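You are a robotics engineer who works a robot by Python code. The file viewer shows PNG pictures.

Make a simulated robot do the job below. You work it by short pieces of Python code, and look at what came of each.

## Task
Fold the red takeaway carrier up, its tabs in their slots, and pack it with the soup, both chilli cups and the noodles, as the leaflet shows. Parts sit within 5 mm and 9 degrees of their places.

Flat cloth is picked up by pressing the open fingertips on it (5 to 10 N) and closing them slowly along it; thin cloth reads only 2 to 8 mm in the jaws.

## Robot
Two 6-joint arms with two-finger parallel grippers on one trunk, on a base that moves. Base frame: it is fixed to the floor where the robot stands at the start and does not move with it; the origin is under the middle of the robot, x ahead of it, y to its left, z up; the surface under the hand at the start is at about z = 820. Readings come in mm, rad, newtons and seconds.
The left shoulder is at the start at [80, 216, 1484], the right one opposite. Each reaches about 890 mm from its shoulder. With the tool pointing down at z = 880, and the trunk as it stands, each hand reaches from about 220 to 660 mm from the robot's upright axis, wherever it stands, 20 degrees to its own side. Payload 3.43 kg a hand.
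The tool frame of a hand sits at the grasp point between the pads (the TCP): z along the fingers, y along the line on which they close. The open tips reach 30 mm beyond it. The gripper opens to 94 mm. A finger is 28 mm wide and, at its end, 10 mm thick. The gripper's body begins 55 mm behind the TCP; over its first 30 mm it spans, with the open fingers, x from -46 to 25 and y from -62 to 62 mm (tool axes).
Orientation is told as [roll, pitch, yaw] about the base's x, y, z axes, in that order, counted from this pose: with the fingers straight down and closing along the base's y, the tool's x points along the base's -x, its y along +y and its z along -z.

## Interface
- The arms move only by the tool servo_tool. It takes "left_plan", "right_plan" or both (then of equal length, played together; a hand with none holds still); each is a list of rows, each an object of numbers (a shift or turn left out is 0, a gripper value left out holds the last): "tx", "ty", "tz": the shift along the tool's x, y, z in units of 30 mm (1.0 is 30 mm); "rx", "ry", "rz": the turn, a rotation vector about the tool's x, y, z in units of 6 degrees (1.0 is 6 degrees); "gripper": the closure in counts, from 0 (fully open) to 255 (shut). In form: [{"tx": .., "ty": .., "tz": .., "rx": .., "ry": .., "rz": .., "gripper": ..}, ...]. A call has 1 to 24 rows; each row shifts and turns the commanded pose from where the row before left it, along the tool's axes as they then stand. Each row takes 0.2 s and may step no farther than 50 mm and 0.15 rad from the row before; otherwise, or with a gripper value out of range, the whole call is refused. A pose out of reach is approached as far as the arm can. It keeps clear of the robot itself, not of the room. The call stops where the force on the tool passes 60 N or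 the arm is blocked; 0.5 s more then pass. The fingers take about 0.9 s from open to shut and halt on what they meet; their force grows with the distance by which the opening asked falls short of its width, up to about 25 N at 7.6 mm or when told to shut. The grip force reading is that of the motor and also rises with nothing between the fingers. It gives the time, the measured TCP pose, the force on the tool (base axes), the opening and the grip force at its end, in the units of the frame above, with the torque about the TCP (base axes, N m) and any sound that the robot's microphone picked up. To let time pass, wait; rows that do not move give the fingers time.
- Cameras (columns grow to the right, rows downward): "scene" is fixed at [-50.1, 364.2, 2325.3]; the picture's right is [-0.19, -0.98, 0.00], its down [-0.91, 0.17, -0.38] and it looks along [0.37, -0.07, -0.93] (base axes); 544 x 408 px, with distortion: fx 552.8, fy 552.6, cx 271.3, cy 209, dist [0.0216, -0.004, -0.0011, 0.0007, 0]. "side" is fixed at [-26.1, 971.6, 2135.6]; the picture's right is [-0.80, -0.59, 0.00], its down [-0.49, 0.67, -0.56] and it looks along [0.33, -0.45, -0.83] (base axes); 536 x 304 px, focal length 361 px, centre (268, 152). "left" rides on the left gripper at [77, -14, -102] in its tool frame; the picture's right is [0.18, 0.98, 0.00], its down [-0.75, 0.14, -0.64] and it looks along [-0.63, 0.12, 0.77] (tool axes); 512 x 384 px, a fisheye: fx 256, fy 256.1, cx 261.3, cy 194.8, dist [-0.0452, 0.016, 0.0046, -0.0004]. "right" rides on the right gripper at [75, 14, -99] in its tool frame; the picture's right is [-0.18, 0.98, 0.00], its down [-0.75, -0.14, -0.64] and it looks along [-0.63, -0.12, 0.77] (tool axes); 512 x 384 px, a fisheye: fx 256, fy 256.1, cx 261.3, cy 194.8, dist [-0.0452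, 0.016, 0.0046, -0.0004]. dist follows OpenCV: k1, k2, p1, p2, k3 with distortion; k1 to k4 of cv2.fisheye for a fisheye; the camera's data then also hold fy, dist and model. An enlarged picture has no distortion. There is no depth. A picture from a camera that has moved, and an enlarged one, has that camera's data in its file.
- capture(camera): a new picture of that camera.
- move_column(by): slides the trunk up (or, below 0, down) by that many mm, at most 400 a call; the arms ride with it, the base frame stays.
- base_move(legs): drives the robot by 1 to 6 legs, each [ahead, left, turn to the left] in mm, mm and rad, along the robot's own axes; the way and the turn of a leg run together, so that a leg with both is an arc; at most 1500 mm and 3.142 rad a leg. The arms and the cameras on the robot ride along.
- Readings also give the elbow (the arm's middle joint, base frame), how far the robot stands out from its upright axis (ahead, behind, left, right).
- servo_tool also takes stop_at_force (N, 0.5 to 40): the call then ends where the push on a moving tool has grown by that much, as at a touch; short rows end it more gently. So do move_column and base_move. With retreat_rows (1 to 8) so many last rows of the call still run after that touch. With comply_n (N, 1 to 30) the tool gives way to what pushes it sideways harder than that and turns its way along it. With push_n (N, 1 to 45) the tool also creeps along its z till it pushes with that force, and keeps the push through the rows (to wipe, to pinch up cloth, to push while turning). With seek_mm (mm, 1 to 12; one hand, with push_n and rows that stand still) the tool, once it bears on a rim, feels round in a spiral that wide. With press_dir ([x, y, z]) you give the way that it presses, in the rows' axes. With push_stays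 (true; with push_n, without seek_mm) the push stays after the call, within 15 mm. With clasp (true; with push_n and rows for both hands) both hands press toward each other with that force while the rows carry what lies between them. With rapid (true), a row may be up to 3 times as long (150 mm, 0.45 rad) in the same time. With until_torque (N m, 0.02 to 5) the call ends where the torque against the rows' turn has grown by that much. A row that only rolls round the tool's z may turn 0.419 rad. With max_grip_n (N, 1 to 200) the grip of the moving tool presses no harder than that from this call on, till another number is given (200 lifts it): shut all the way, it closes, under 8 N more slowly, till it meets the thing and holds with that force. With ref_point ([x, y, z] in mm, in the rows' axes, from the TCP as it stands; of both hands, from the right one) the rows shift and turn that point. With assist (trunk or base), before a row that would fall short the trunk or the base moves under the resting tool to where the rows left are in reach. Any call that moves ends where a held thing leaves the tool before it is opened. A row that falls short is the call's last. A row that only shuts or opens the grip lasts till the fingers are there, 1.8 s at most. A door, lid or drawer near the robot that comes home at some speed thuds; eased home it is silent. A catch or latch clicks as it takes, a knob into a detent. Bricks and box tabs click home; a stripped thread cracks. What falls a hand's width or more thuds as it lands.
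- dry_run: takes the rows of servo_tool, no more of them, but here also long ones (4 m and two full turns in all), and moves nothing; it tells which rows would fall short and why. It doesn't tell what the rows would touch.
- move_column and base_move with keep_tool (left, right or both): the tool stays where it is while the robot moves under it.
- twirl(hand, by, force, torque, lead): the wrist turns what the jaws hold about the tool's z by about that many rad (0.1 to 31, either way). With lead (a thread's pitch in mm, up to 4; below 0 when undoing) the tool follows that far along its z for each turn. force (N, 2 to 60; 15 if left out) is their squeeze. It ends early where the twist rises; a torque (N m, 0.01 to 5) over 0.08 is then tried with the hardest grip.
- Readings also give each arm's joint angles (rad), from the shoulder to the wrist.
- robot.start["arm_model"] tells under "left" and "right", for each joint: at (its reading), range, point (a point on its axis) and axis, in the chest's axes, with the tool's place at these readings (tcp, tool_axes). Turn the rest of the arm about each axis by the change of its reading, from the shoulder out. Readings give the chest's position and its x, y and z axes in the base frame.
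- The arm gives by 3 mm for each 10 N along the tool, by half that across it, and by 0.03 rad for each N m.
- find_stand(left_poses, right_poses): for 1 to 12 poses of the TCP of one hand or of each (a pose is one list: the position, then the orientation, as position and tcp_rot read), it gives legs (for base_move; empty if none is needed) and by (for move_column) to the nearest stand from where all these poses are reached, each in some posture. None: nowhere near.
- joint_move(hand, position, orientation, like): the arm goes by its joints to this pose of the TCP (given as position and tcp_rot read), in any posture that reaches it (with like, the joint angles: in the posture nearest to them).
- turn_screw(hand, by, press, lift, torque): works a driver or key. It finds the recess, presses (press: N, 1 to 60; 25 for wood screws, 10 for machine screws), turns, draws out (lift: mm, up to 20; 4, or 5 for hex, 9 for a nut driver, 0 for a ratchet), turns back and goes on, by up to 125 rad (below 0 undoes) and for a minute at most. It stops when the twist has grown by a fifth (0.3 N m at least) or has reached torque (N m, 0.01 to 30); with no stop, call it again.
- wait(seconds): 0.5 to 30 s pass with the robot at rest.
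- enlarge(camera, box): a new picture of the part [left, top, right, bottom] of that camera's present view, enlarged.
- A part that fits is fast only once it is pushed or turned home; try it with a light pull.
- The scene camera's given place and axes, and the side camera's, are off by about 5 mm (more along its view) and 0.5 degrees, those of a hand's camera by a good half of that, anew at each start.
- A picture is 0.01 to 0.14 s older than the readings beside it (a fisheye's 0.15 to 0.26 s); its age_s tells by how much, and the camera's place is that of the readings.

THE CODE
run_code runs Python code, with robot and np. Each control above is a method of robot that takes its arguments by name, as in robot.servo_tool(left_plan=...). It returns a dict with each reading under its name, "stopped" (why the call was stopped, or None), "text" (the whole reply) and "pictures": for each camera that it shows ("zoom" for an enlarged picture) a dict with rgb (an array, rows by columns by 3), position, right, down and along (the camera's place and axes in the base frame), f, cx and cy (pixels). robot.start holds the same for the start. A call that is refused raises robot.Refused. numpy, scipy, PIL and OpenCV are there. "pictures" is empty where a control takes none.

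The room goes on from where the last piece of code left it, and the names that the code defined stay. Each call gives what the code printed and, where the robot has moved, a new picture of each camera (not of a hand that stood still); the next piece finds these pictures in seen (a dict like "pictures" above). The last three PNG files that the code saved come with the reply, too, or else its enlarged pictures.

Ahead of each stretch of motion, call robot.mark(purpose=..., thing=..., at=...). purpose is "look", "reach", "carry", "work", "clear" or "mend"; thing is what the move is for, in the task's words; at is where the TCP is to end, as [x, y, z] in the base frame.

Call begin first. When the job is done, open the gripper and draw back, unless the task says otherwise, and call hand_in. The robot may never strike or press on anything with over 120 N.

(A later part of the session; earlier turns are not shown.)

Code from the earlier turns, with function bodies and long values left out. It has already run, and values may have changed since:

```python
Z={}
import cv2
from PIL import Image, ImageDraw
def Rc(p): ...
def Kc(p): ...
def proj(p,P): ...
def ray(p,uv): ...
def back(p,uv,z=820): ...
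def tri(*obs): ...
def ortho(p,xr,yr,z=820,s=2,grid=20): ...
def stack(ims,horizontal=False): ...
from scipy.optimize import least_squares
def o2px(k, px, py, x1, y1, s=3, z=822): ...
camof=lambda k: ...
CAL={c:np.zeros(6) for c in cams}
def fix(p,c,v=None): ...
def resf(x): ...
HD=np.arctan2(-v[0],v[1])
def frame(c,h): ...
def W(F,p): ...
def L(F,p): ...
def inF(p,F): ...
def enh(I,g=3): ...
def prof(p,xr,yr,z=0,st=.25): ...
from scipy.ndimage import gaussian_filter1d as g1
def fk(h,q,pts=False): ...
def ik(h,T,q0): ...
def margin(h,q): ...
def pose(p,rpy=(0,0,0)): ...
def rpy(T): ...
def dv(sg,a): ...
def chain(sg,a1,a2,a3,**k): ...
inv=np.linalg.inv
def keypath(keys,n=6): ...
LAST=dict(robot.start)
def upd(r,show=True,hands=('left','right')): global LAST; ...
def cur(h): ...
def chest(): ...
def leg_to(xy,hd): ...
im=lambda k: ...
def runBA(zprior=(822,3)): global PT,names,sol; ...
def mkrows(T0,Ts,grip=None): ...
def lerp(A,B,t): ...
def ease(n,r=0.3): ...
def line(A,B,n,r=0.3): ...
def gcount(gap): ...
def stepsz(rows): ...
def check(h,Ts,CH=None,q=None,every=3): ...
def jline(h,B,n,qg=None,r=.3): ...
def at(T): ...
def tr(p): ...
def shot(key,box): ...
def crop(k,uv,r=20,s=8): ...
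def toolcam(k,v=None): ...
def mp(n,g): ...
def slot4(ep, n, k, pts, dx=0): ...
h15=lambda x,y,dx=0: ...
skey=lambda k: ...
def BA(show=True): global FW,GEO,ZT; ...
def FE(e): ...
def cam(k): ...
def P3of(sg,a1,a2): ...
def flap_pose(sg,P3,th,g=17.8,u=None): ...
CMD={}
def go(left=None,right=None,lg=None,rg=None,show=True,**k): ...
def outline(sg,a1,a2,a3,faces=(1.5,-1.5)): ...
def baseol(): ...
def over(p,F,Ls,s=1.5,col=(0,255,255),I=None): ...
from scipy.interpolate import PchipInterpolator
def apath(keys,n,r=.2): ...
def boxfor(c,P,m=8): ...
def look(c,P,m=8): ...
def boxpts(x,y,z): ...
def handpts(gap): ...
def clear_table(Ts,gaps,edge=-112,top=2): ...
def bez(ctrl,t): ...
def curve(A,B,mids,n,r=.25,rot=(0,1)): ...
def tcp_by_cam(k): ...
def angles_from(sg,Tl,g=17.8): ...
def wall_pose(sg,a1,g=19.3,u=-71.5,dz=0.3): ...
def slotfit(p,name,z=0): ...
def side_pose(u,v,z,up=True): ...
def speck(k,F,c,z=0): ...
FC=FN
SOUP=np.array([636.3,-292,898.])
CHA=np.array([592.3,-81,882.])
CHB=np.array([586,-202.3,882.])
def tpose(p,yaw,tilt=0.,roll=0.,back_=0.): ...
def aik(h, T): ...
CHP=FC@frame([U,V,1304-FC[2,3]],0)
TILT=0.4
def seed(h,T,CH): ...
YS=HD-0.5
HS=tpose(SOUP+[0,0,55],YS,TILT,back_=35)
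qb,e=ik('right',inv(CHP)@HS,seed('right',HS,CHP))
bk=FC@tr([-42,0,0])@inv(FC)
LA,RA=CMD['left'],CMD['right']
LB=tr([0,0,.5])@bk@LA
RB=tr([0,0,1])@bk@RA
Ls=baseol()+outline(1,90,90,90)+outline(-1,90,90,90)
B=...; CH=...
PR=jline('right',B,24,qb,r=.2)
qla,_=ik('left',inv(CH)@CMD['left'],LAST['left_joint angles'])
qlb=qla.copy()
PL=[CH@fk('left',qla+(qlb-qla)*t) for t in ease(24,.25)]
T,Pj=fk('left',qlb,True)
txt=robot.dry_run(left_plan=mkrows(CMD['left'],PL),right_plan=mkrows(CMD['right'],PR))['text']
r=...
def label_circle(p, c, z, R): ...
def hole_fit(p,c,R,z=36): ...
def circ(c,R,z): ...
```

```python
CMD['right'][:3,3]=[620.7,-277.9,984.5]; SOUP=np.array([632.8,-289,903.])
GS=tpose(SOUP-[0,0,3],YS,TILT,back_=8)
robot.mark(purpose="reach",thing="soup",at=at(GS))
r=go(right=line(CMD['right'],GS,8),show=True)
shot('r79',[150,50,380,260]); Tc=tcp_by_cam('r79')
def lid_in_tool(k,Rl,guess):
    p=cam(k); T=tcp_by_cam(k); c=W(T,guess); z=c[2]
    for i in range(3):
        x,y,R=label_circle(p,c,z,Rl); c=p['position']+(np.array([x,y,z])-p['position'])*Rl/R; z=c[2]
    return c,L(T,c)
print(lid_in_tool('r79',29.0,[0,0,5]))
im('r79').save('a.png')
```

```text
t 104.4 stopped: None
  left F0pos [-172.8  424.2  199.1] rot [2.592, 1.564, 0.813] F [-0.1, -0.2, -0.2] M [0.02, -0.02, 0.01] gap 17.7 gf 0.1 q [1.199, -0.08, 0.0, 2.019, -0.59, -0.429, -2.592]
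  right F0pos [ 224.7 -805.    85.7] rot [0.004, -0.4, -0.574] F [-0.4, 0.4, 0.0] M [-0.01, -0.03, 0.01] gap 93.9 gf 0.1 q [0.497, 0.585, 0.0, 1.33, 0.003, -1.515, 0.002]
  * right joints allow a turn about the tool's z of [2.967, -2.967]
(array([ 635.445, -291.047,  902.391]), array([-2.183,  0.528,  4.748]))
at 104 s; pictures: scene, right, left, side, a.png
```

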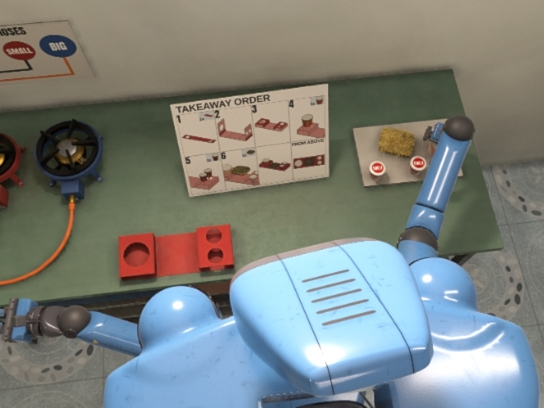

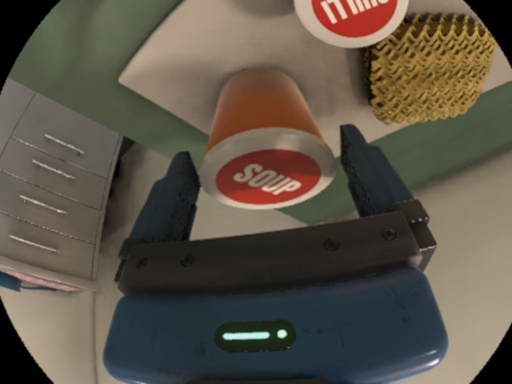

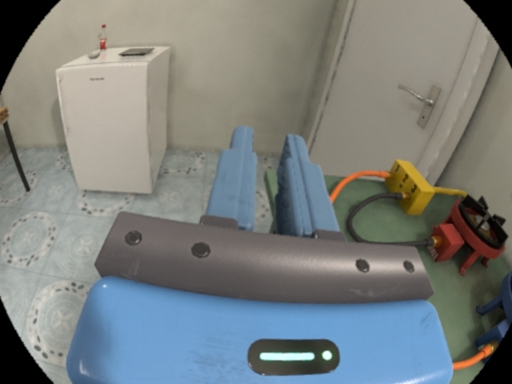

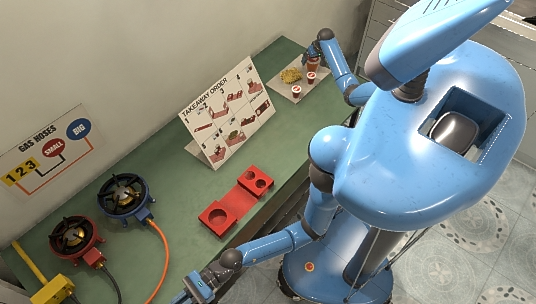

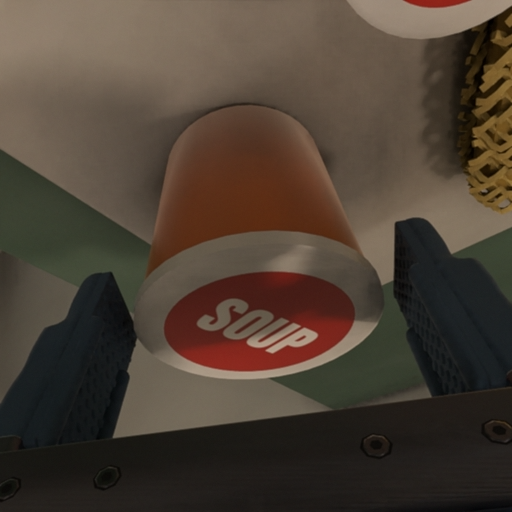

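```python
r=go(right=[GS,GS],rg=255,max_grip_n=14)
shot('r80',[150,50,380,260]); cw,ct=lid_in_tool('r80',29.0,[0,0,5]); print(cw,ct)
from scipy.interpolate import CubicSpline
def through(keys,n,r=.2,wrot=120):
    # keys: [x,y,z,yaw,tilt]; smooth path by chord length
    K=np.array(keys,float); d=np.linalg.norm(np.diff(K*[1,1,1,wrot,wrot],axis=0),axis=1); s=np.r_[0,np.cumsum(d)]
    return PchipInterpolator(s/s[-1],K)(ease(n,r))
def held(k,ct):
    T=tpose(k[:3],k[3],k[4]); T[:3,3]-=T[:3,:3]@ct; return T
HOLE_S=W(FC,[1.2,109,0]); HS_=77.
l0=W(GS,ct); YD=HD+.9
keysA=[[*l0,YS,TILT],[l0[0],l0[1],l0[2]+45,YS,TILT],[l0[0]-8,l0[1]+45,l0[2]+72,YS+.08,TILT],[600,-90,l0[2]+72,-.28,TILT],[578,80,l0[2]+55,.08,TILT],[520,400,l0[2]+55,.6,TILT],[HOLE_S[0]+6,HOLE_S[1]-25,l0[2]+54,YD-.02,TILT],[HOLE_S[0],HOLE_S[1],HOLE_S[2]+36+HS_+9,YD,TILT]]
KS=through(keysA,40,r=.25); PR=[held(k,ct) for k in KS]
check('right',PR,every=4); print(stepsz(mkrows(GS,PR)))
print([round(float(np.hypot(*(k[:2]-CHB[:2]))),0) for k in KS[:12]],[round(float(k[2]-HS_)) for k in KS[:12]])
print(robot.dry_run(right_plan=mkrows(GS,PR[1::2]))['text'])
```

```text
t 105.9 stopped: None
  left F0pos [-172.9  424.3  199. ] rot [2.558, 1.565, 0.774] F [1.1, -0.1, 0.1] M [-0.01, 0.01, -0.04] gap 17.7 gf 0.1 q [1.199, -0.08, 0.0, 2.019, -0.59, -0.429, -2.592]
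  right F0pos [ 224.4 -804.8   85.9] rot [0.004, -0.4, -0.574] F [0.5, -0.4, 0.4] M [-0.03, 0.02, 0.01] gap 76.3 gf 12.2 q [0.497, 0.585, 0.0, 1.33, 0.002, -1.515, 0.002]
  * left_mean force [0.02, -0.22, -0.06]
  * right_mean force [0.07, -0.04, 0.47]
  * right joints allow a turn about the tool's z of [2.967, -2.967]
[ 634.941 -291.437  901.952] [-2.036 -0.083  5.334]
   0 [ 223. -804.   88.] [ 0.5   0.58  0.    1.34  0.   -1.53 -0.  ] 0.0001
   4 [ 223. -804.  129.] [ 0.5   0.62  0.    1.41  0.   -1.63 -0.  ] 0.0
   8 [ 204. -726.  158.] [ 0.4   0.52  0.    1.69  0.01 -1.81 -0.03] 0.0
   12 [ 174. -596.  158.] [ 0.17  0.37  0.    1.95 -0.01 -1.92  0.01] 0.0
   16 [ 149. -470.  142.] [-0.08  0.27  0.    2.04  0.01 -1.91 -0.01] 0.0
   20 [ 120. -343.  141.] [-0.36  0.27  0.    2.04 -0.01 -1.91  0.02] 0.0
   24 [  87. -215.  141.] [-0.64  0.34  0.    1.93 -0.03 -1.87  0.07] 0.0
   28 [ 53. -86. 141.] [-0.87  0.48  0.    1.7  -0.06 -1.78  0.12] 0.0
   32 [ 21.  29. 141.] [-1.03  0.67  0.    1.35 -0.07 -1.63  0.17] 0.0
   36 [  3.  90. 136.] [-1.1   0.81  0.    1.09 -0.08 -1.5   0.2 ] 0.0
   39 [ -1. 103. 127.] [-1.12  0.84  0.    1.   -0.08 -1.45  0.2 ] 0.0
  max dq 0.09 margin 0.08
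(np.float64(34.05549005960713), np.float64(0.07404488039290254))
[99.0, 99.0, 99.0, 99.0, 99.0, 93.0, 73.0, 51.0, 34.0, 37.0, 62.0, 93.0] [828, 834, 844, 856, 869, 882, 895, 898, 898, 898, 898, 898]
right hand would fall short: row 17, 18, 19, 20 (row 17: the arm would meet the robot's body; short by 46.0 mm and 0.035 rad; no clear posture reaches the last pose from here; it does with the base -71.0 mm ahead and 71.0 to the left; with assist the robot looks for a place from which the rows are in reach)
at 106 s; pictures: scene, right, side, 178_zoom.png
```

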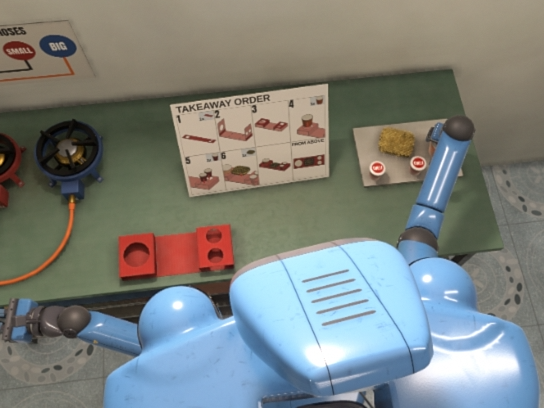

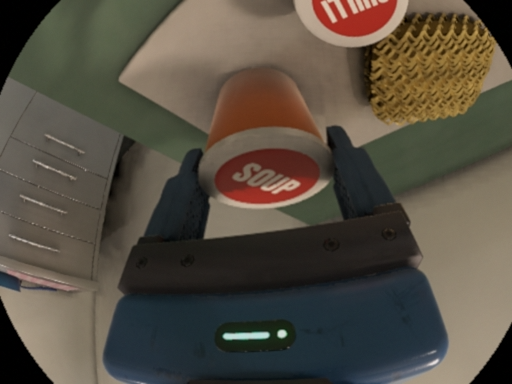

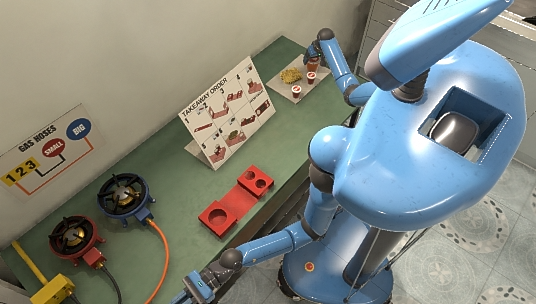

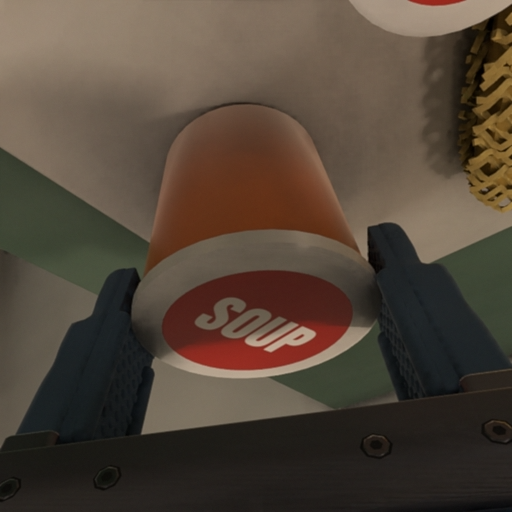

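```python
keysA=[[*l0,YS,TILT],[l0[0]-1,l0[1],l0[2]+35,YS,TILT],[l0[0]-35,l0[1]+8,l0[2]+74,YS,TILT]]
PR=[held(k,ct) for k in through(keysA,8,r=.35)]; check('right',PR,every=0)
robot.mark(purpose="carry",thing="soup",at=at(held([HOLE_S[0],HOLE_S[1],HOLE_S[2]+HS_,YD,TILT],ct)))
r=go(right=PR)
shot('r81',[150,50,380,260]); print(lid_in_tool('r81',29.0,[0,0,5]))
if r['stopped'] is None and r['right_finger_gap']>72:
    leg=leg_to(W(FC,[-442,-290,0]),HD+.24); print(leg)
    r=upd(robot.base_move(legs=[leg])); print(L(FC,r['chest position']),r['robot x, y, heading'])
    for h in CMD: CMD[h]=cur(h)
    shot('r82',[150,50,380,260]); print(lid_in_tool('r82',29.0,[0,0,5]))
    stack([im('r80'),im('r81'),im('r82')],True).save('a.png')
```

```text
7 [ 188. -798.  160.] [ 0.52  0.57  0.    1.61  0.01 -1.78 -0.02] 0.0001
  max dq 0.07 margin 0.23
t 107.8 stopped: None
  left F0pos [-172.5  424.1  199.2] rot [2.627, 1.563, 0.848] F [0.3, 0.1, 0.1] M [-0.02, -0.02, -0.02] gap 17.7 gf 0.0 q [1.199, -0.08, 0.0, 2.019, -0.59, -0.429, -2.592]
  right F0pos [ 189.4 -798.2  160.5] rot [0.004, -0.4, -0.574] F [0.3, 0.6, -2.5] M [0.01, 0.01, 0.01] gap 76.3 gf 12.1 q [0.52, 0.567, 0.0, 1.616, 0.012, -1.784, -0.017]
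  * right joints allow a turn about the tool's z of [2.967, -2.967]
(array([ 598.497, -282.665,  977.676]), array([-2.103, -0.101,  5.44 ]))
[-39.721910214462696, 5.23589650801157, 0.2375397185784216]
t 109.2 stopped: None
  left F0pos [-385.8  456.9  202.1] rot [2.902, 1.563, 1.358] F [0.5, -0.1, -0.5] M [-0.04, -0.01, 0.03] gap 17.7 gf 0.0 q [1.199, -0.08, 0.0, 2.019, -0.59, -0.429, -2.594]
  right F0pos [ 251.7 -646.8  160.1] rot [0.004, -0.398, -0.335] F [0.8, -0.4, -3.1] M [0.0, 0.01, -0.02] gap 76.3 gf 11.9 q [0.522, 0.567, 0.0, 1.614, 0.012, -1.784, -0.017]
[-438.081 -288.019  482.464] [-0.9, 270.1, 0.169]
(array([ 672.924, -133.596,  974.643]), array([-2.312, -0.12 ,  5.715]))
at 109 s; pictures: scene, right, left, side, a.png
```

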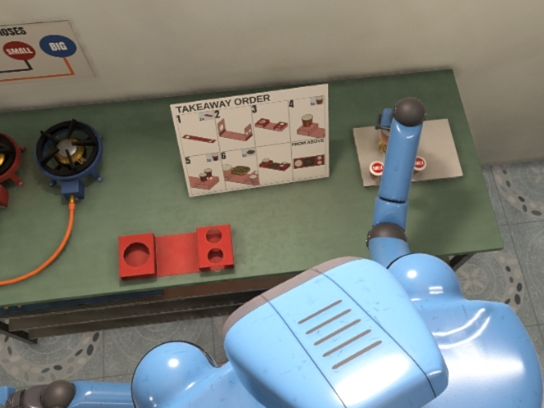

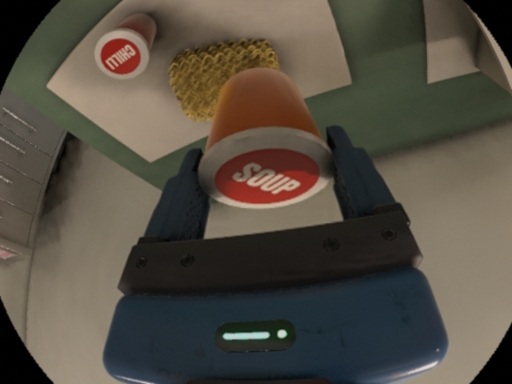

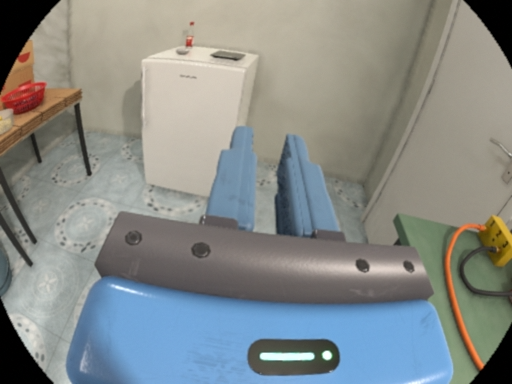

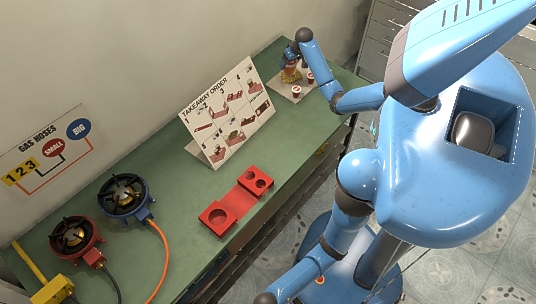

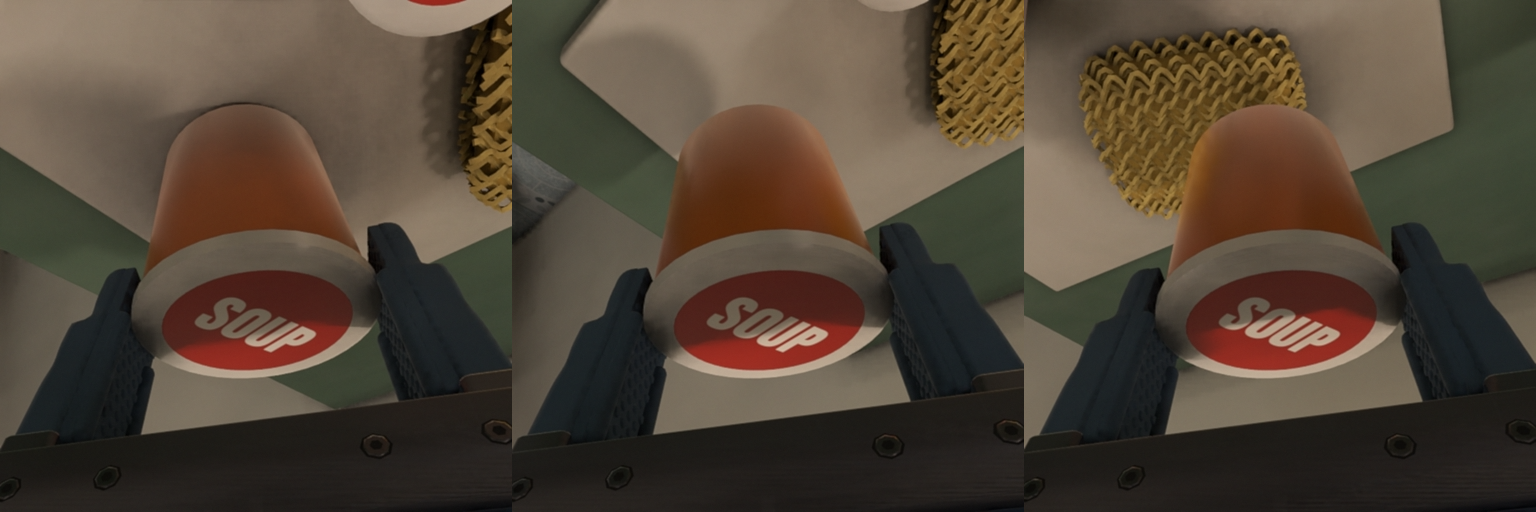

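```python
def avgpose(k,h='right'):
    T=cur(h); T[:3,3]=(T[:3,3]+tcp_by_cam(k)[:3,3])/2; return T
CMD['right']=avgpose('r82'); l1=W(CMD['right'],ct); y1=LAST['right_tcp_rot'][2]
KH=[HOLE_S[0],HOLE_S[1],HOLE_S[2]+36+HS_+9,YD,TILT]
keysB=[[*l1,y1,TILT],[592,30,l1[2]-2,-.02,TILT],[525,350,l1[2]-15,.55,TILT],[HOLE_S[0]+8,HOLE_S[1]-35,KH[2]+10,YD-.03,TILT],KH]
KS=through(keysB,24,r=.25); PR=[held(k,ct) for k in KS]
check('right',PR,every=4); rows=mkrows(CMD['right'],PR); print(stepsz(rows))
txt=robot.dry_run(right_plan=rows)['text']; print(txt)
if txt.startswith('every'):
    r=go(right=PR)
    shot('r83',[150,10,380,240]); shot('c84',[105,205,195,285]); shot('s85',[180,175,260,245]); print(lid_in_tool('r83',29.0,[0,0,5]),KH)
    Ls=baseol()+outline(1,90,90,90)+outline(-1,90,90,90)
    stack([over(cam('r83'),FC@tr([1.2,1.5,0]),Ls),over(cam('r83'),FC,[])],True).save('a.png'); stack([over(cam(k),np.eye(4),[circ(KH,29,KH[2]),circ(KH,30.5,KH[2]-HS_)]) for k in('c84','s85')],True).save('b.png')
```

```text
0 [ 249. -644.  159.] [ 0.52  0.56  0.    1.63  0.01 -1.78 -0.02] 0.0001
   4 [ 200. -569.  158.] [ 0.41  0.41  0.    1.89  0.03 -1.89 -0.06] 0.0
   8 [ 134. -413.  155.] [ 0.09  0.24  0.    2.13  0.02 -1.97 -0.04] 0.0
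   12 [  89. -242.  146.] [-0.31  0.27  0.    2.06 -0.01 -1.93  0.02] 0.0
   16 [ 45. -68. 142.] [-0.65  0.44  0.    1.76 -0.06 -1.81  0.11] 0.0
   20 [  8.  72. 137.] [-0.84  0.68  0.    1.32 -0.08 -1.61  0.18] 0.0
   23 [ -1. 103. 127.] [-0.88  0.74  0.    1.18 -0.08 -1.53  0.19] 0.0001
  max dq 0.12 margin 0.03
(np.float64(45.117662752961834), np.float64(0.08420927997359963))
every row is in reach
t 114.2 stopped: None
  left F0pos [-386.8  457.9  198.8] rot [2.561, 1.566, 1.018] F [-0.2, 0.0, -0.2] M [0.01, 0.0, 0.02] gap 17.7 gf 0.0 q [1.199, -0.08, 0.0, 2.019, -0.59, -0.429, -2.592]
  right F0pos [ -2.7 103.9 129.2] rot [0.002, -0.402, 0.828] F [-0.5, 0.2, -2.8] M [0.03, 0.01, 0.02] gap 76.3 gf 11.5 q [-0.876, 0.745, 0.0, 1.182, -0.082, -1.532, 0.201]
  * right joints allow a turn about the tool's z of [2.793, -3.142]
(array([469.484, 636.868, 946.595]), array([-1.911, -0.098,  5.15 ])) [np.float64(469.9343929346166), np.float64(635.5824021548514), np.float64(944.5357483618194), np.float64(0.8325397185784216), 0.4]
at 114 s; pictures: scene, right, left, side, a.png, b.png
```

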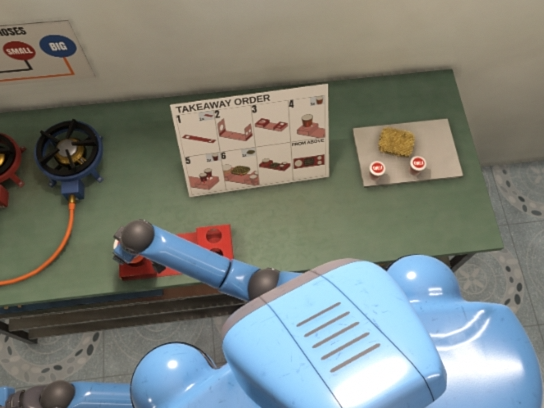

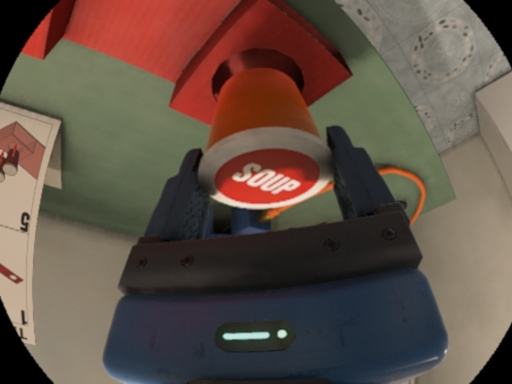

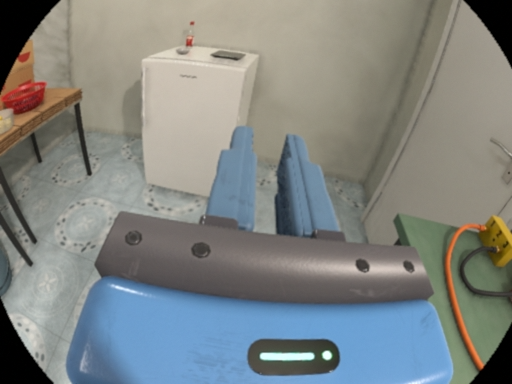

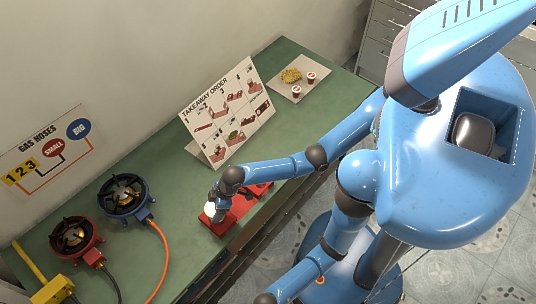

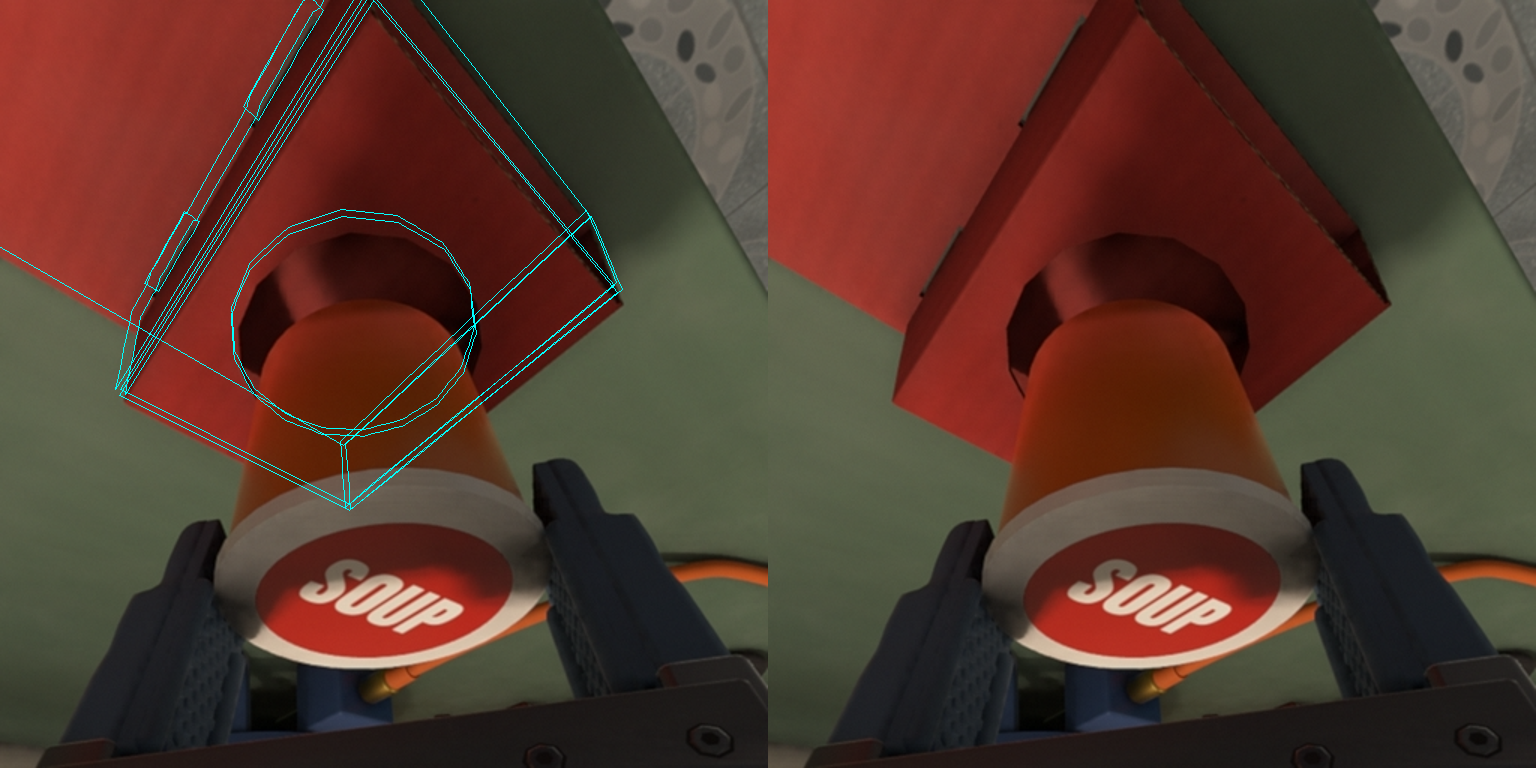

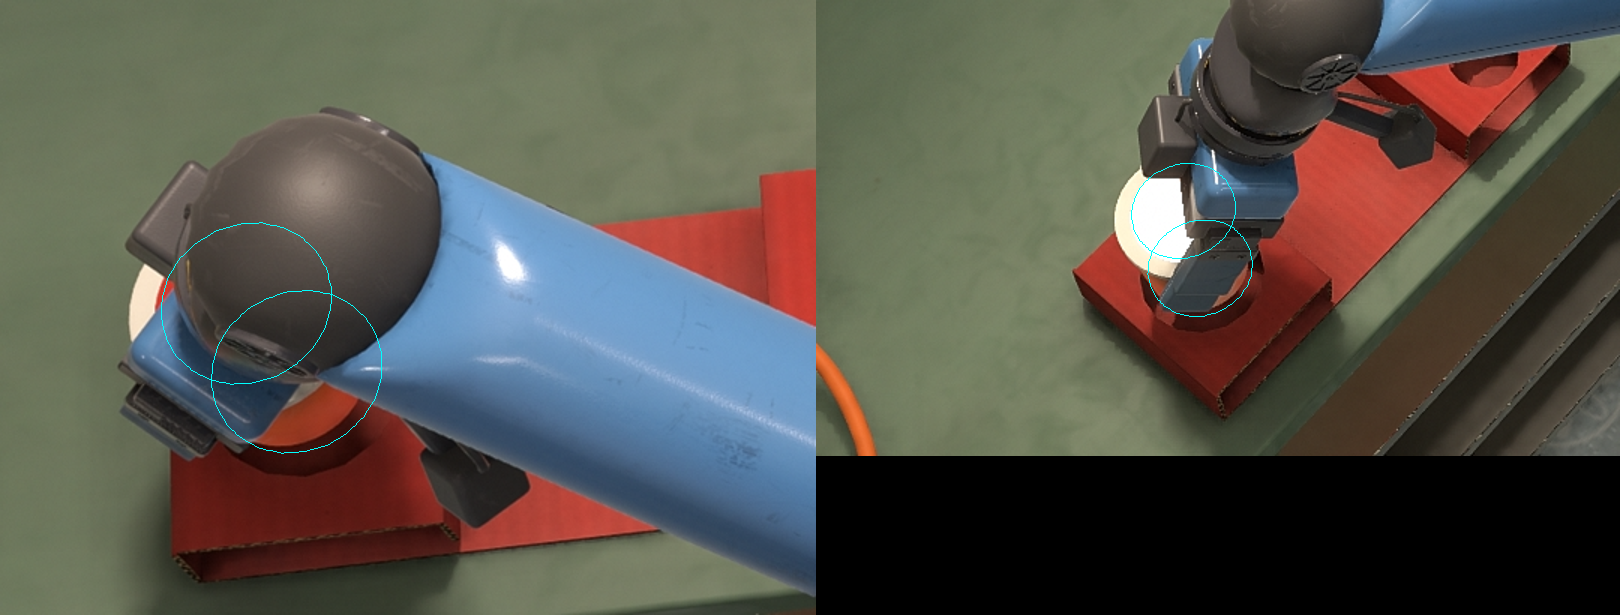

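```python
shot('r86',[150,0,370,150]); shot('r87',[20,0,200,130])
Ls=baseol()+outline(1,90,90,90)+outline(-1,90,90,90)
stack([over(cam('r86'),FC,[],s=2),over(cam('r87'),FC@tr([1.2,0,0]),Ls,s=1)],True).save('a.png')
shot('s88',[195,190,240,235]); shot('c89',[105,225,165,285])
stack([over(cam(k),np.eye(4),[circ(KH,38.8,KH[2]-1.5),W(FC,circ((1.2,109),36,36))]) for k in('c89','s88')],True).save('b.png')
print(Z['r83']['position'],Z['r86']['position'],Z['r83']['age_s'])
```

```text
[ 383.2  564.3 1012.3] [ 383.2  564.3 1012.3] 0.242
at 114 s; pictures: a.png, b.png
```

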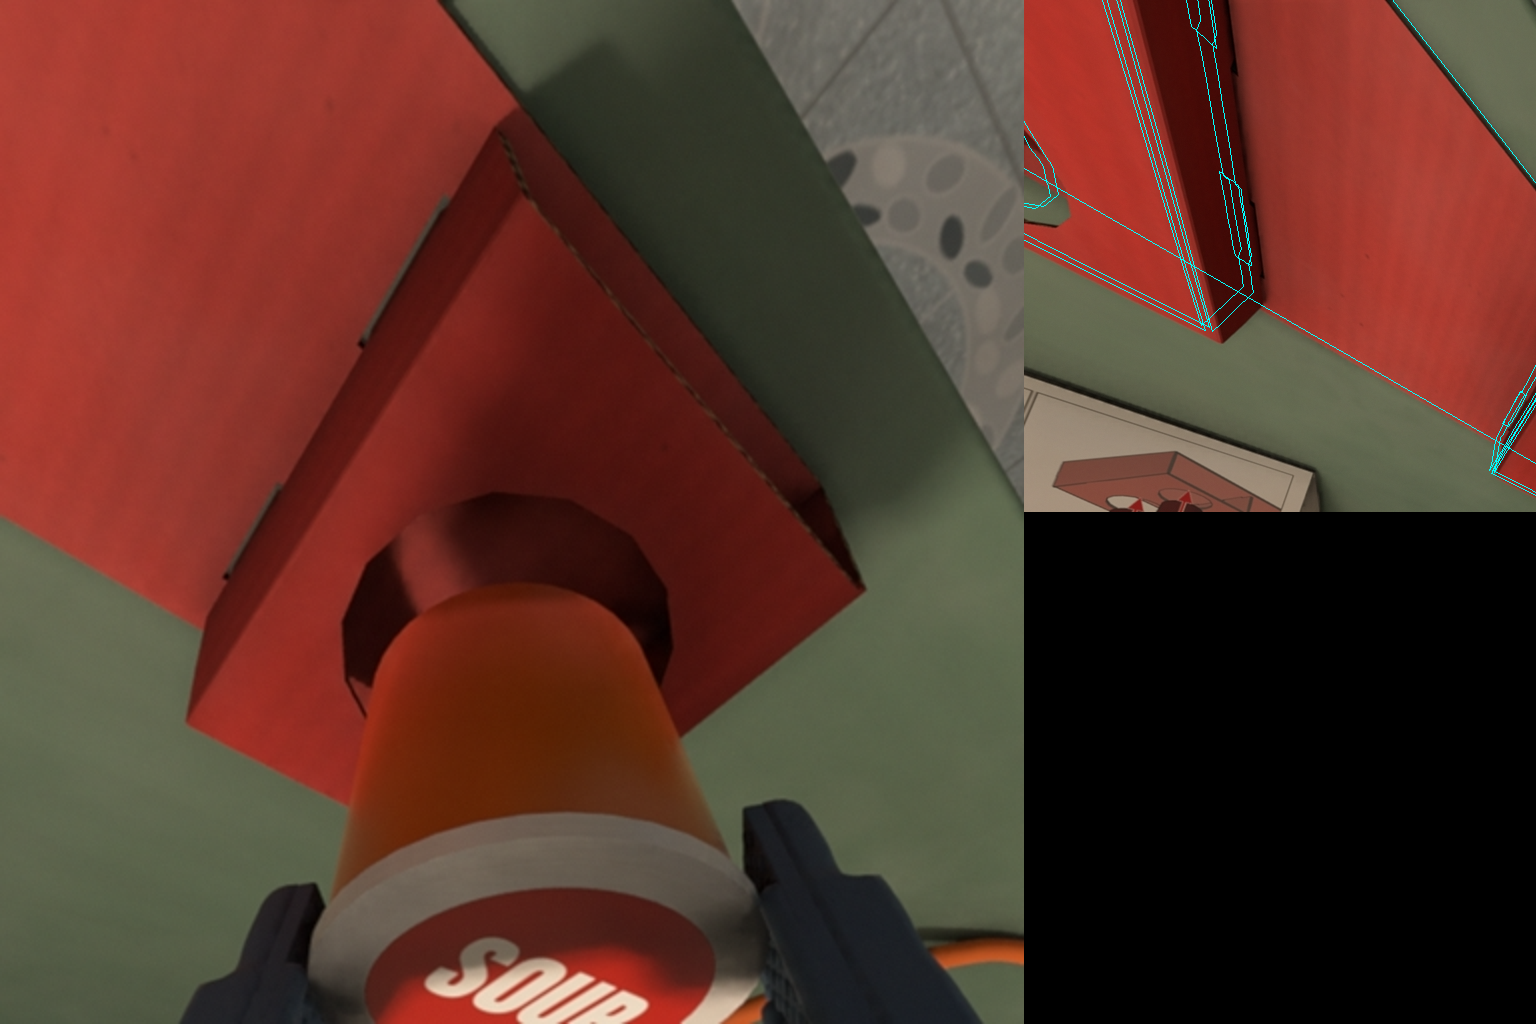

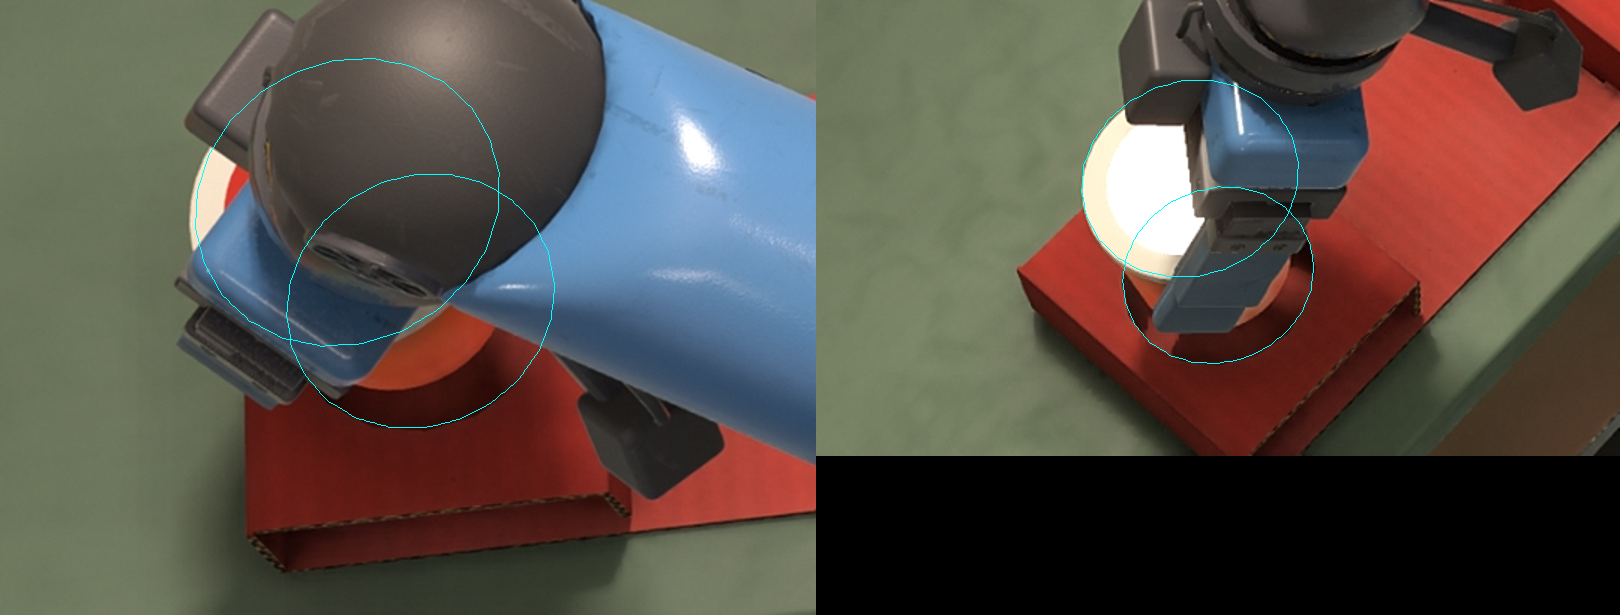

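```python
h2=lambda x,y:((x+.5)/2-.5,(y+.5)/2-.5)
# corners as the scene camera sees them
for nm,uv,z in(('L top far outer',(34,149),36),('L top near outer',(37,315),36),('L top far inner',(175,135),36),('L top near inner',(180,298),36),('R top far inner',(346,115),36),('R top near inner',(360,277),36),('R top far outer',(484,99),36),('base near',(270,303),0),('base far',(270,140),0)):
    print(nm,L(FC,back(cam('c75'),uv,FC[2,3]+z))[0].round(1))
obs=[('r86',h2(186,721),(60.2,61.2,36)),('r86',h2(521,198),(-57.8,61.2,36)),('r86',h2(866,591),(-58.8,157.4,36)),('r86',h2(357,345),(-15,59.7,0)),('r86',h2(443,195),(-42.7,59.7,0)),('r86',h2(222,577),(45,59.7,0)),('r86',h2(277,484),(17.3,59.7,0)),('r87',(1221-1024,343),(60,-59.5,36))]
def f(v): return np.concatenate([proj(fix(Z[k],None,np.r_[v,CAL['right'][3:]]),W(FC,P))[0]-uv for k,uv,P in obs])
s=least_squares(f,CAL['right'][:3]); print(s.x,CAL['right'][:3],s.fun.round(1)); print('world shift',(s.x-CAL['right'][:3])@Rc(Z['r86'])@FC[:3,:3])
def f(v): return np.concatenate([proj(fix(Z[k],None,v),W(FC,P))[0]-uv for k,uv,P in obs])
s=least_squares(f,CAL['right'],x_scale='jac'); print(s.x[:3],np.degrees(s.x[3:]),s.fun.round(1))
```

```text
L top far outer [ 60.2 156.5  36. ]
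L top near outer [-58.9 156.7  36. ]
L top far inner [58.9 59.1 36. ]
L top near inner [-58.6  60.6  36. ]
R top far inner [ 59.5 -59.9  36. ]
R top near inner [-58.5 -61.1  36. ]
R top far outer [  59.9 -156.6   36. ]
base near [-58.8   5.4   0. ]
base far [60.8 -1.4  0. ]
[ -4.294  -1.526 -13.782] [ -2.935   1.093 -11.083] [-0.7  3.1  0.5 -0.6  0.8  1.  -1.  -1.  -0.7 -1.3 -0.5 -0.4 -0.6 -1.5  2.2  1.7]
world shift [-1.847 -3.345 -1.179]
[ -5.845   0.154 -13.885] [-0.483 -0.262 -0.28 ] [-0.9  2.8  1.6 -0.5 -0.5  0.9 -0.7 -0.7 -0.3 -0.3 -0.8 -0.2 -0.6 -1.4  1.6 -0. ]
at 114 s; pictures: none, as the robot has not moved
```

```python
A=CMD['right']; M=tr([.9,-.5,-12])@A; B=tr([.9,-.5,-52])@A
r=go(right=line(A,M,3,.01)+line(M,tr([0,0,8])@B,7,.01)+line(tr([0,0,8])@B,B,5,.01),stop_at_force=4)
print(L(FC,W(cur('right'),ct)))
shot('r90',[150,10,380,240]); shot('s91',[185,180,265,245]); print(lid_in_tool('r90',29.0,[0,0,5]))
stack([over(cam('r90'),FC@tr([1.2,1.2,0]),Ls),over(cam('s91'),FC@tr([1.2,1.2,0]),Ls)],True).save('a.png')
```

```text
t 117.4 stopped: None
  left F0pos [-386.8  457.9  198.7] rot [2.573, 1.566, 1.027] F [0.0, 0.6, -0.2] M [-0.02, 0.01, -0.02] gap 17.7 gf 0.0 q [1.199, -0.08, 0.0, 2.019, -0.59, -0.429, -2.592]
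  right F0pos [ -1.1 104.   76.4] rot [0.002, -0.4, 0.827] F [0.3, 0.4, -3.3] M [-0.01, -0.01, 0.03] gap 76.3 gf 12.2 q [-0.874, 0.714, 0.0, 1.073, -0.082, -1.395, 0.209]
  * right joints allow a turn about the tool's z of [2.793, -3.142]
[  1.334 109.889  71.044]
(array([469.36 , 635.827, 891.935]), array([-2.067, -0.098,  5.351]))
at 117 s; pictures: scene, right, side, a.png
```

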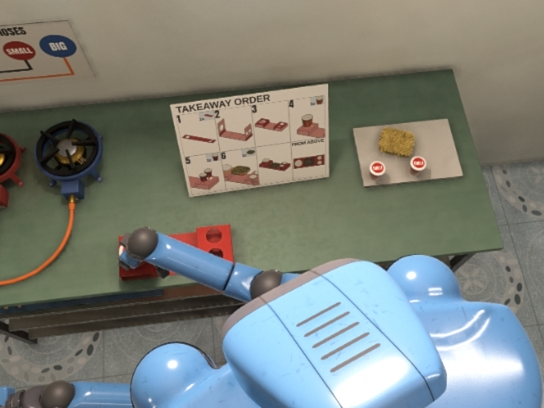

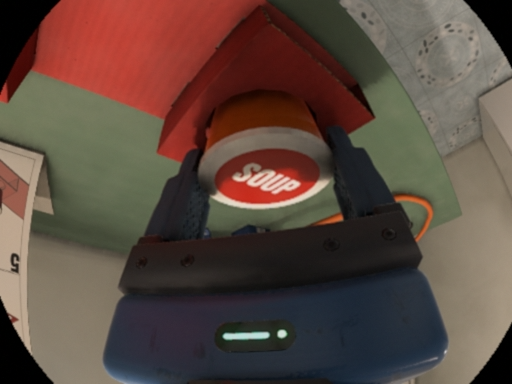

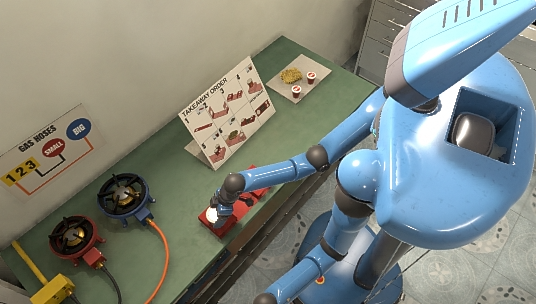

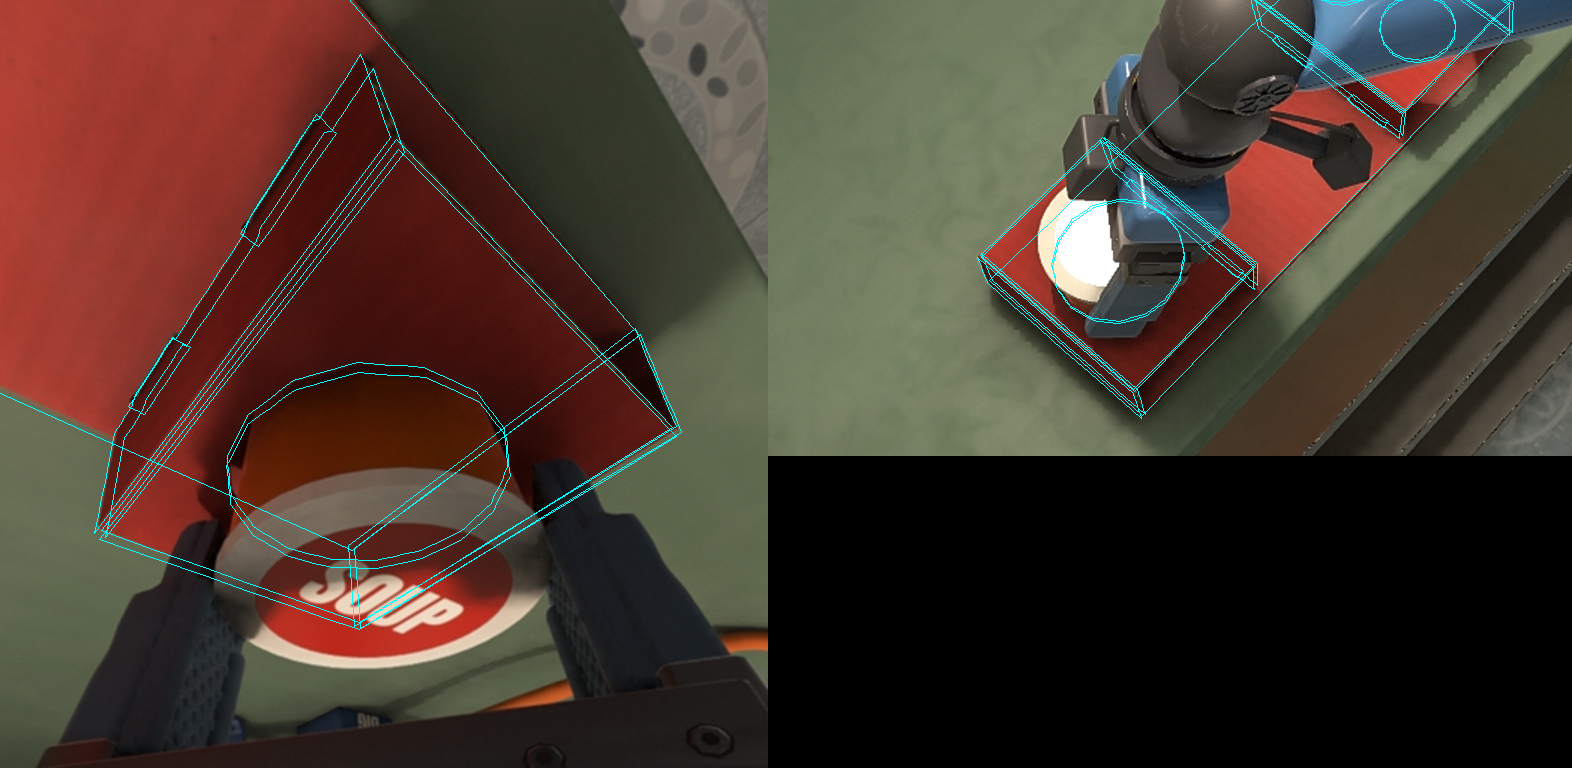

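```python
A=CMD['right']; B=tr([0,0,-7])@A
r=go(right=line(A,B,7,.01),stop_at_force=3.5)
print(L(FC,W(cur('right'),ct)))
shot('r92',[150,10,380,240]); im('r92').resize((768,768),Image.BICUBIC).save('a.png')
```

```text
t 118.7 stopped: stopped in row 4 (right hand): the force on the tool changed by as much as was asked; the commanded pose now lies on the row's line, as far along as the tool got
  left F0pos [-386.9  457.9  198.6] rot [2.552, 1.565, 1.007] F [-0.5, 0.2, -0.4] M [-0.01, 0.01, 0.02] gap 17.7 gf 0.1 q [1.199, -0.08, 0.0, 2.019, -0.59, -0.429, -2.592]
  right F0pos [ -0.9 104.4  76. ] rot [0.002, -0.4, 0.827] F [0.1, 0.6, -1.5] M [0.02, 0.02, 0.0] gap 76.3 gf 12.2 q [-0.873, 0.716, 0.0, 1.07, -0.082, -1.393, 0.209]
  * right joints allow a turn about the tool's z of [2.793, -3.142]
  * stopped in row 4 (right hand) the force on the tool changed by as much as was asked; the commanded pose now lies on the row's line, as far along as the tool got
[  1.507 110.301  70.644]
at 119 s; pictures: scene, side, a.png
```

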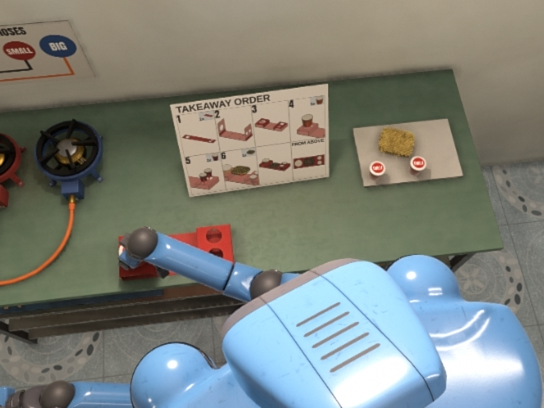

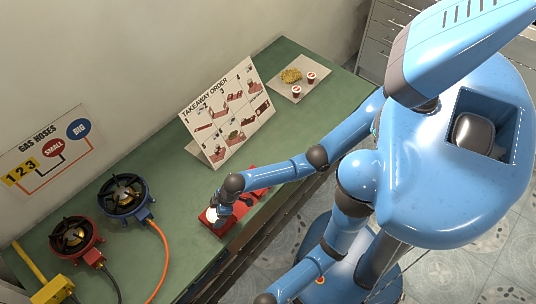

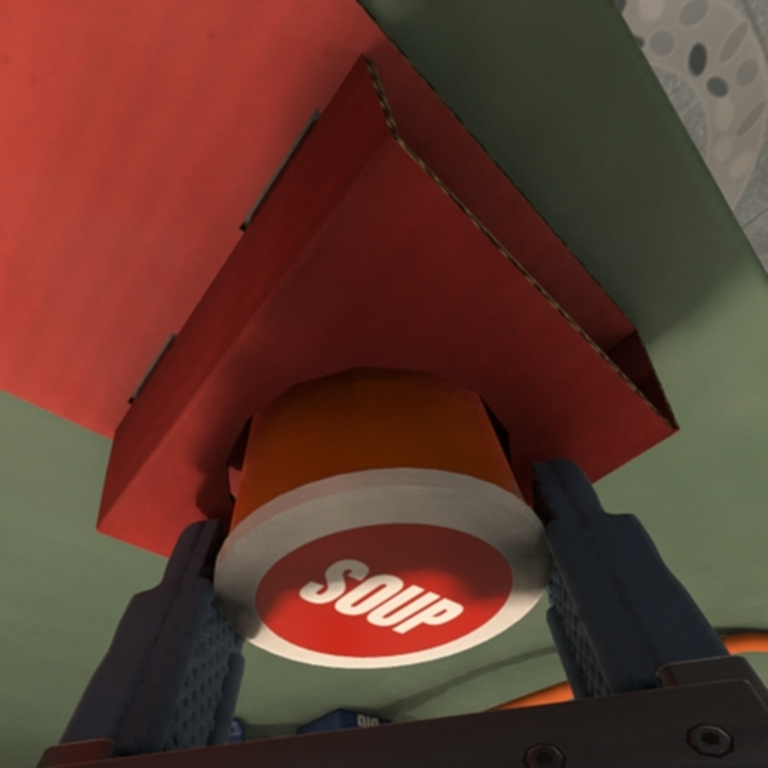

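```python
A=CMD['right']; p0=A[:3,3]
ctc=np.array([0.8,0,21.2])   # lid-top centre in the tool frame for a chilli grip
YA=HD-.2; KA=[CHA[0],CHA[1],884.5,YA,TILT]; HA=tr([0,0,30])@held(KA,ctc)
keys=[[*p0,YD,TILT],[p0[0]-2,p0[1]-3,p0[2]+32,YD,TILT],[p0[0]+5,p0[1]-50,p0[2]+52,YD-.04,TILT],[535,330,p0[2]+52,.5,TILT],[578,30,p0[2]+48,-.03,TILT],[*HA[:3,3],YA,TILT]]
PR=[tpose(k[:3],k[3],k[4]) for k in through(keys,22,r=.25)]+[HA]*2
rows=mkrows(A,PR); print(stepsz(rows)); check('right',PR,every=6)
txt=robot.dry_run(right_plan=rows)['text']; print(txt)
if txt.startswith('every') and stepsz(rows)[0]<50:
    robot.mark(purpose="clear",thing="soup",at=at(A))
    r=go(right=[A,A],rg=gcount(91))
    if r['right_finger_gap']>86:
        robot.mark(purpose="reach",thing="first chilli cup",at=at(held(KA,ctc)))
        r=go(right=PR,rg=[None]*7+[gcount(64)]*17)
        shot('r93',[190,40,330,170]); shot('c94',[110,205,245,295]); shot('s95',[185,150,290,245])
        stack([im('r93'),im('c94'),im('s95')],True).save('a.png')
        for z in(880,884,888): print(z,[label_circle(cam(k),CHA,z,17).round(1) for k in('r93','cf2','sf')])
        print(L(FC,[*label_circle(cam('c94'),HOLE_S,893,29)[:2],893]),label_circle(cam('c94'),HOLE_S,893,29))
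        for k in('c94','s95'): print(k,hole_fit(cam(k),(29,-107.4),21.8),hole_fit(cam(k),(-29,-107.4),21.8))
        print(tcp_by_cam('r93')[:3,3],cur('right')[:3,3],CMD['right'][:3,3])
```

```text
(np.float64(46.9505132578974), np.float64(0.08901509510117404))
   0 [ -1. 104.  81.] [-0.87  0.72  0.    1.08 -0.08 -1.41  0.2 ] 0.0001
   6 [ 41. -53. 128.] [-0.67  0.45  0.    1.7  -0.06 -1.76  0.13] 0.0
   12 [ 117. -319.  127.] [-0.12  0.22  0.    2.06  0.   -1.88 -0.01] 0.0
   18 [ 160. -563.  118.] [ 0.42  0.25  0.    1.97  0.03 -1.83 -0.06] 0.0
   23 [ 164. -599.  113.] [ 0.48  0.28  0.    1.92  0.02 -1.8  -0.04] 0.0001
  max dq 0.15 margin 0.13
every row is in reach
t 119.6 stopped: None
  left F0pos [-387.   457.7  198.9] rot [2.559, 1.567, 1.013] F [0.1, 0.3, 0.5] M [0.03, -0.01, 0.02] gap 17.7 gf 0.0 q [1.199, -0.08, 0.0, 2.019, -0.59, -0.429, -2.592]
  right F0pos [ -1.6 104.   75.9] rot [0.0, -0.403, 0.826] F [0.7, 1.2, -0.1] M [0.04, 0.02, -0.01] gap 91.7 gf 0.1 q [-0.873, 0.716, 0.0, 1.066, -0.082, -1.389, 0.209]
  * left_mean force [0.17, 0.19, 0.06]
  * right_mean force [-0.06, 0.02, -0.3]
  * right joints allow a turn about the tool's z of [2.793, -3.142]
t 124.5 stopped: None
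  left F0pos [-387.   457.7  198.9] rot [2.559, 1.567, 1.013] F [0.2, 1.1, -0.7] M [0.04, -0.01, 0.01] gap 17.7 gf 0.0 q [1.199, -0.08, 0.0, 2.019, -0.59, -0.429, -2.592]
  right F0pos [ 166.9 -597.8  116.5] rot [0.002, -0.399, -0.257] F [0.6, 0.3, 0.1] M [-0.01, -0.01, 0.01] gap 63.5 gf 0.0 q [0.483, 0.284, 0.0, 1.92, 0.026, -1.806, -0.051]
  * left_mean force [0.04, -0.24, -0.35]
  * right_mean force [-0.44, -0.32, 0.26]
  * right joints allow a turn about the tool's z of [2.967, -2.967]
880 [array([595.3, -82.7,  17.6]), array([593.4, -81.7,  16.8]), array([593.6, -83.3,  16.5])]
884 [array([591.4, -81.2,  17. ]), array([591.6, -80.4,  16.7]), array([591.6, -80. ,  16.5])]
888 [array([587.6, -79.7,  16.4]), array([589.9, -79.2,  16.7]), array([589.6, -76.6,  16.4])]
[  1.146 110.08   70.464] [469.955 636.663  29.038]
c94 [  29.9 -107.3   22.2] [ -28.2 -107.2   22.1]
s95 [  30.4 -107.5   22.1] [ -27.8 -107.4   21.9]
[586.248 -78.851 936.47 ] [587.7 -77.9 937.8] [585.049 -79.013 934.338]
at 125 s; pictures: scene, right, side, a.png
```

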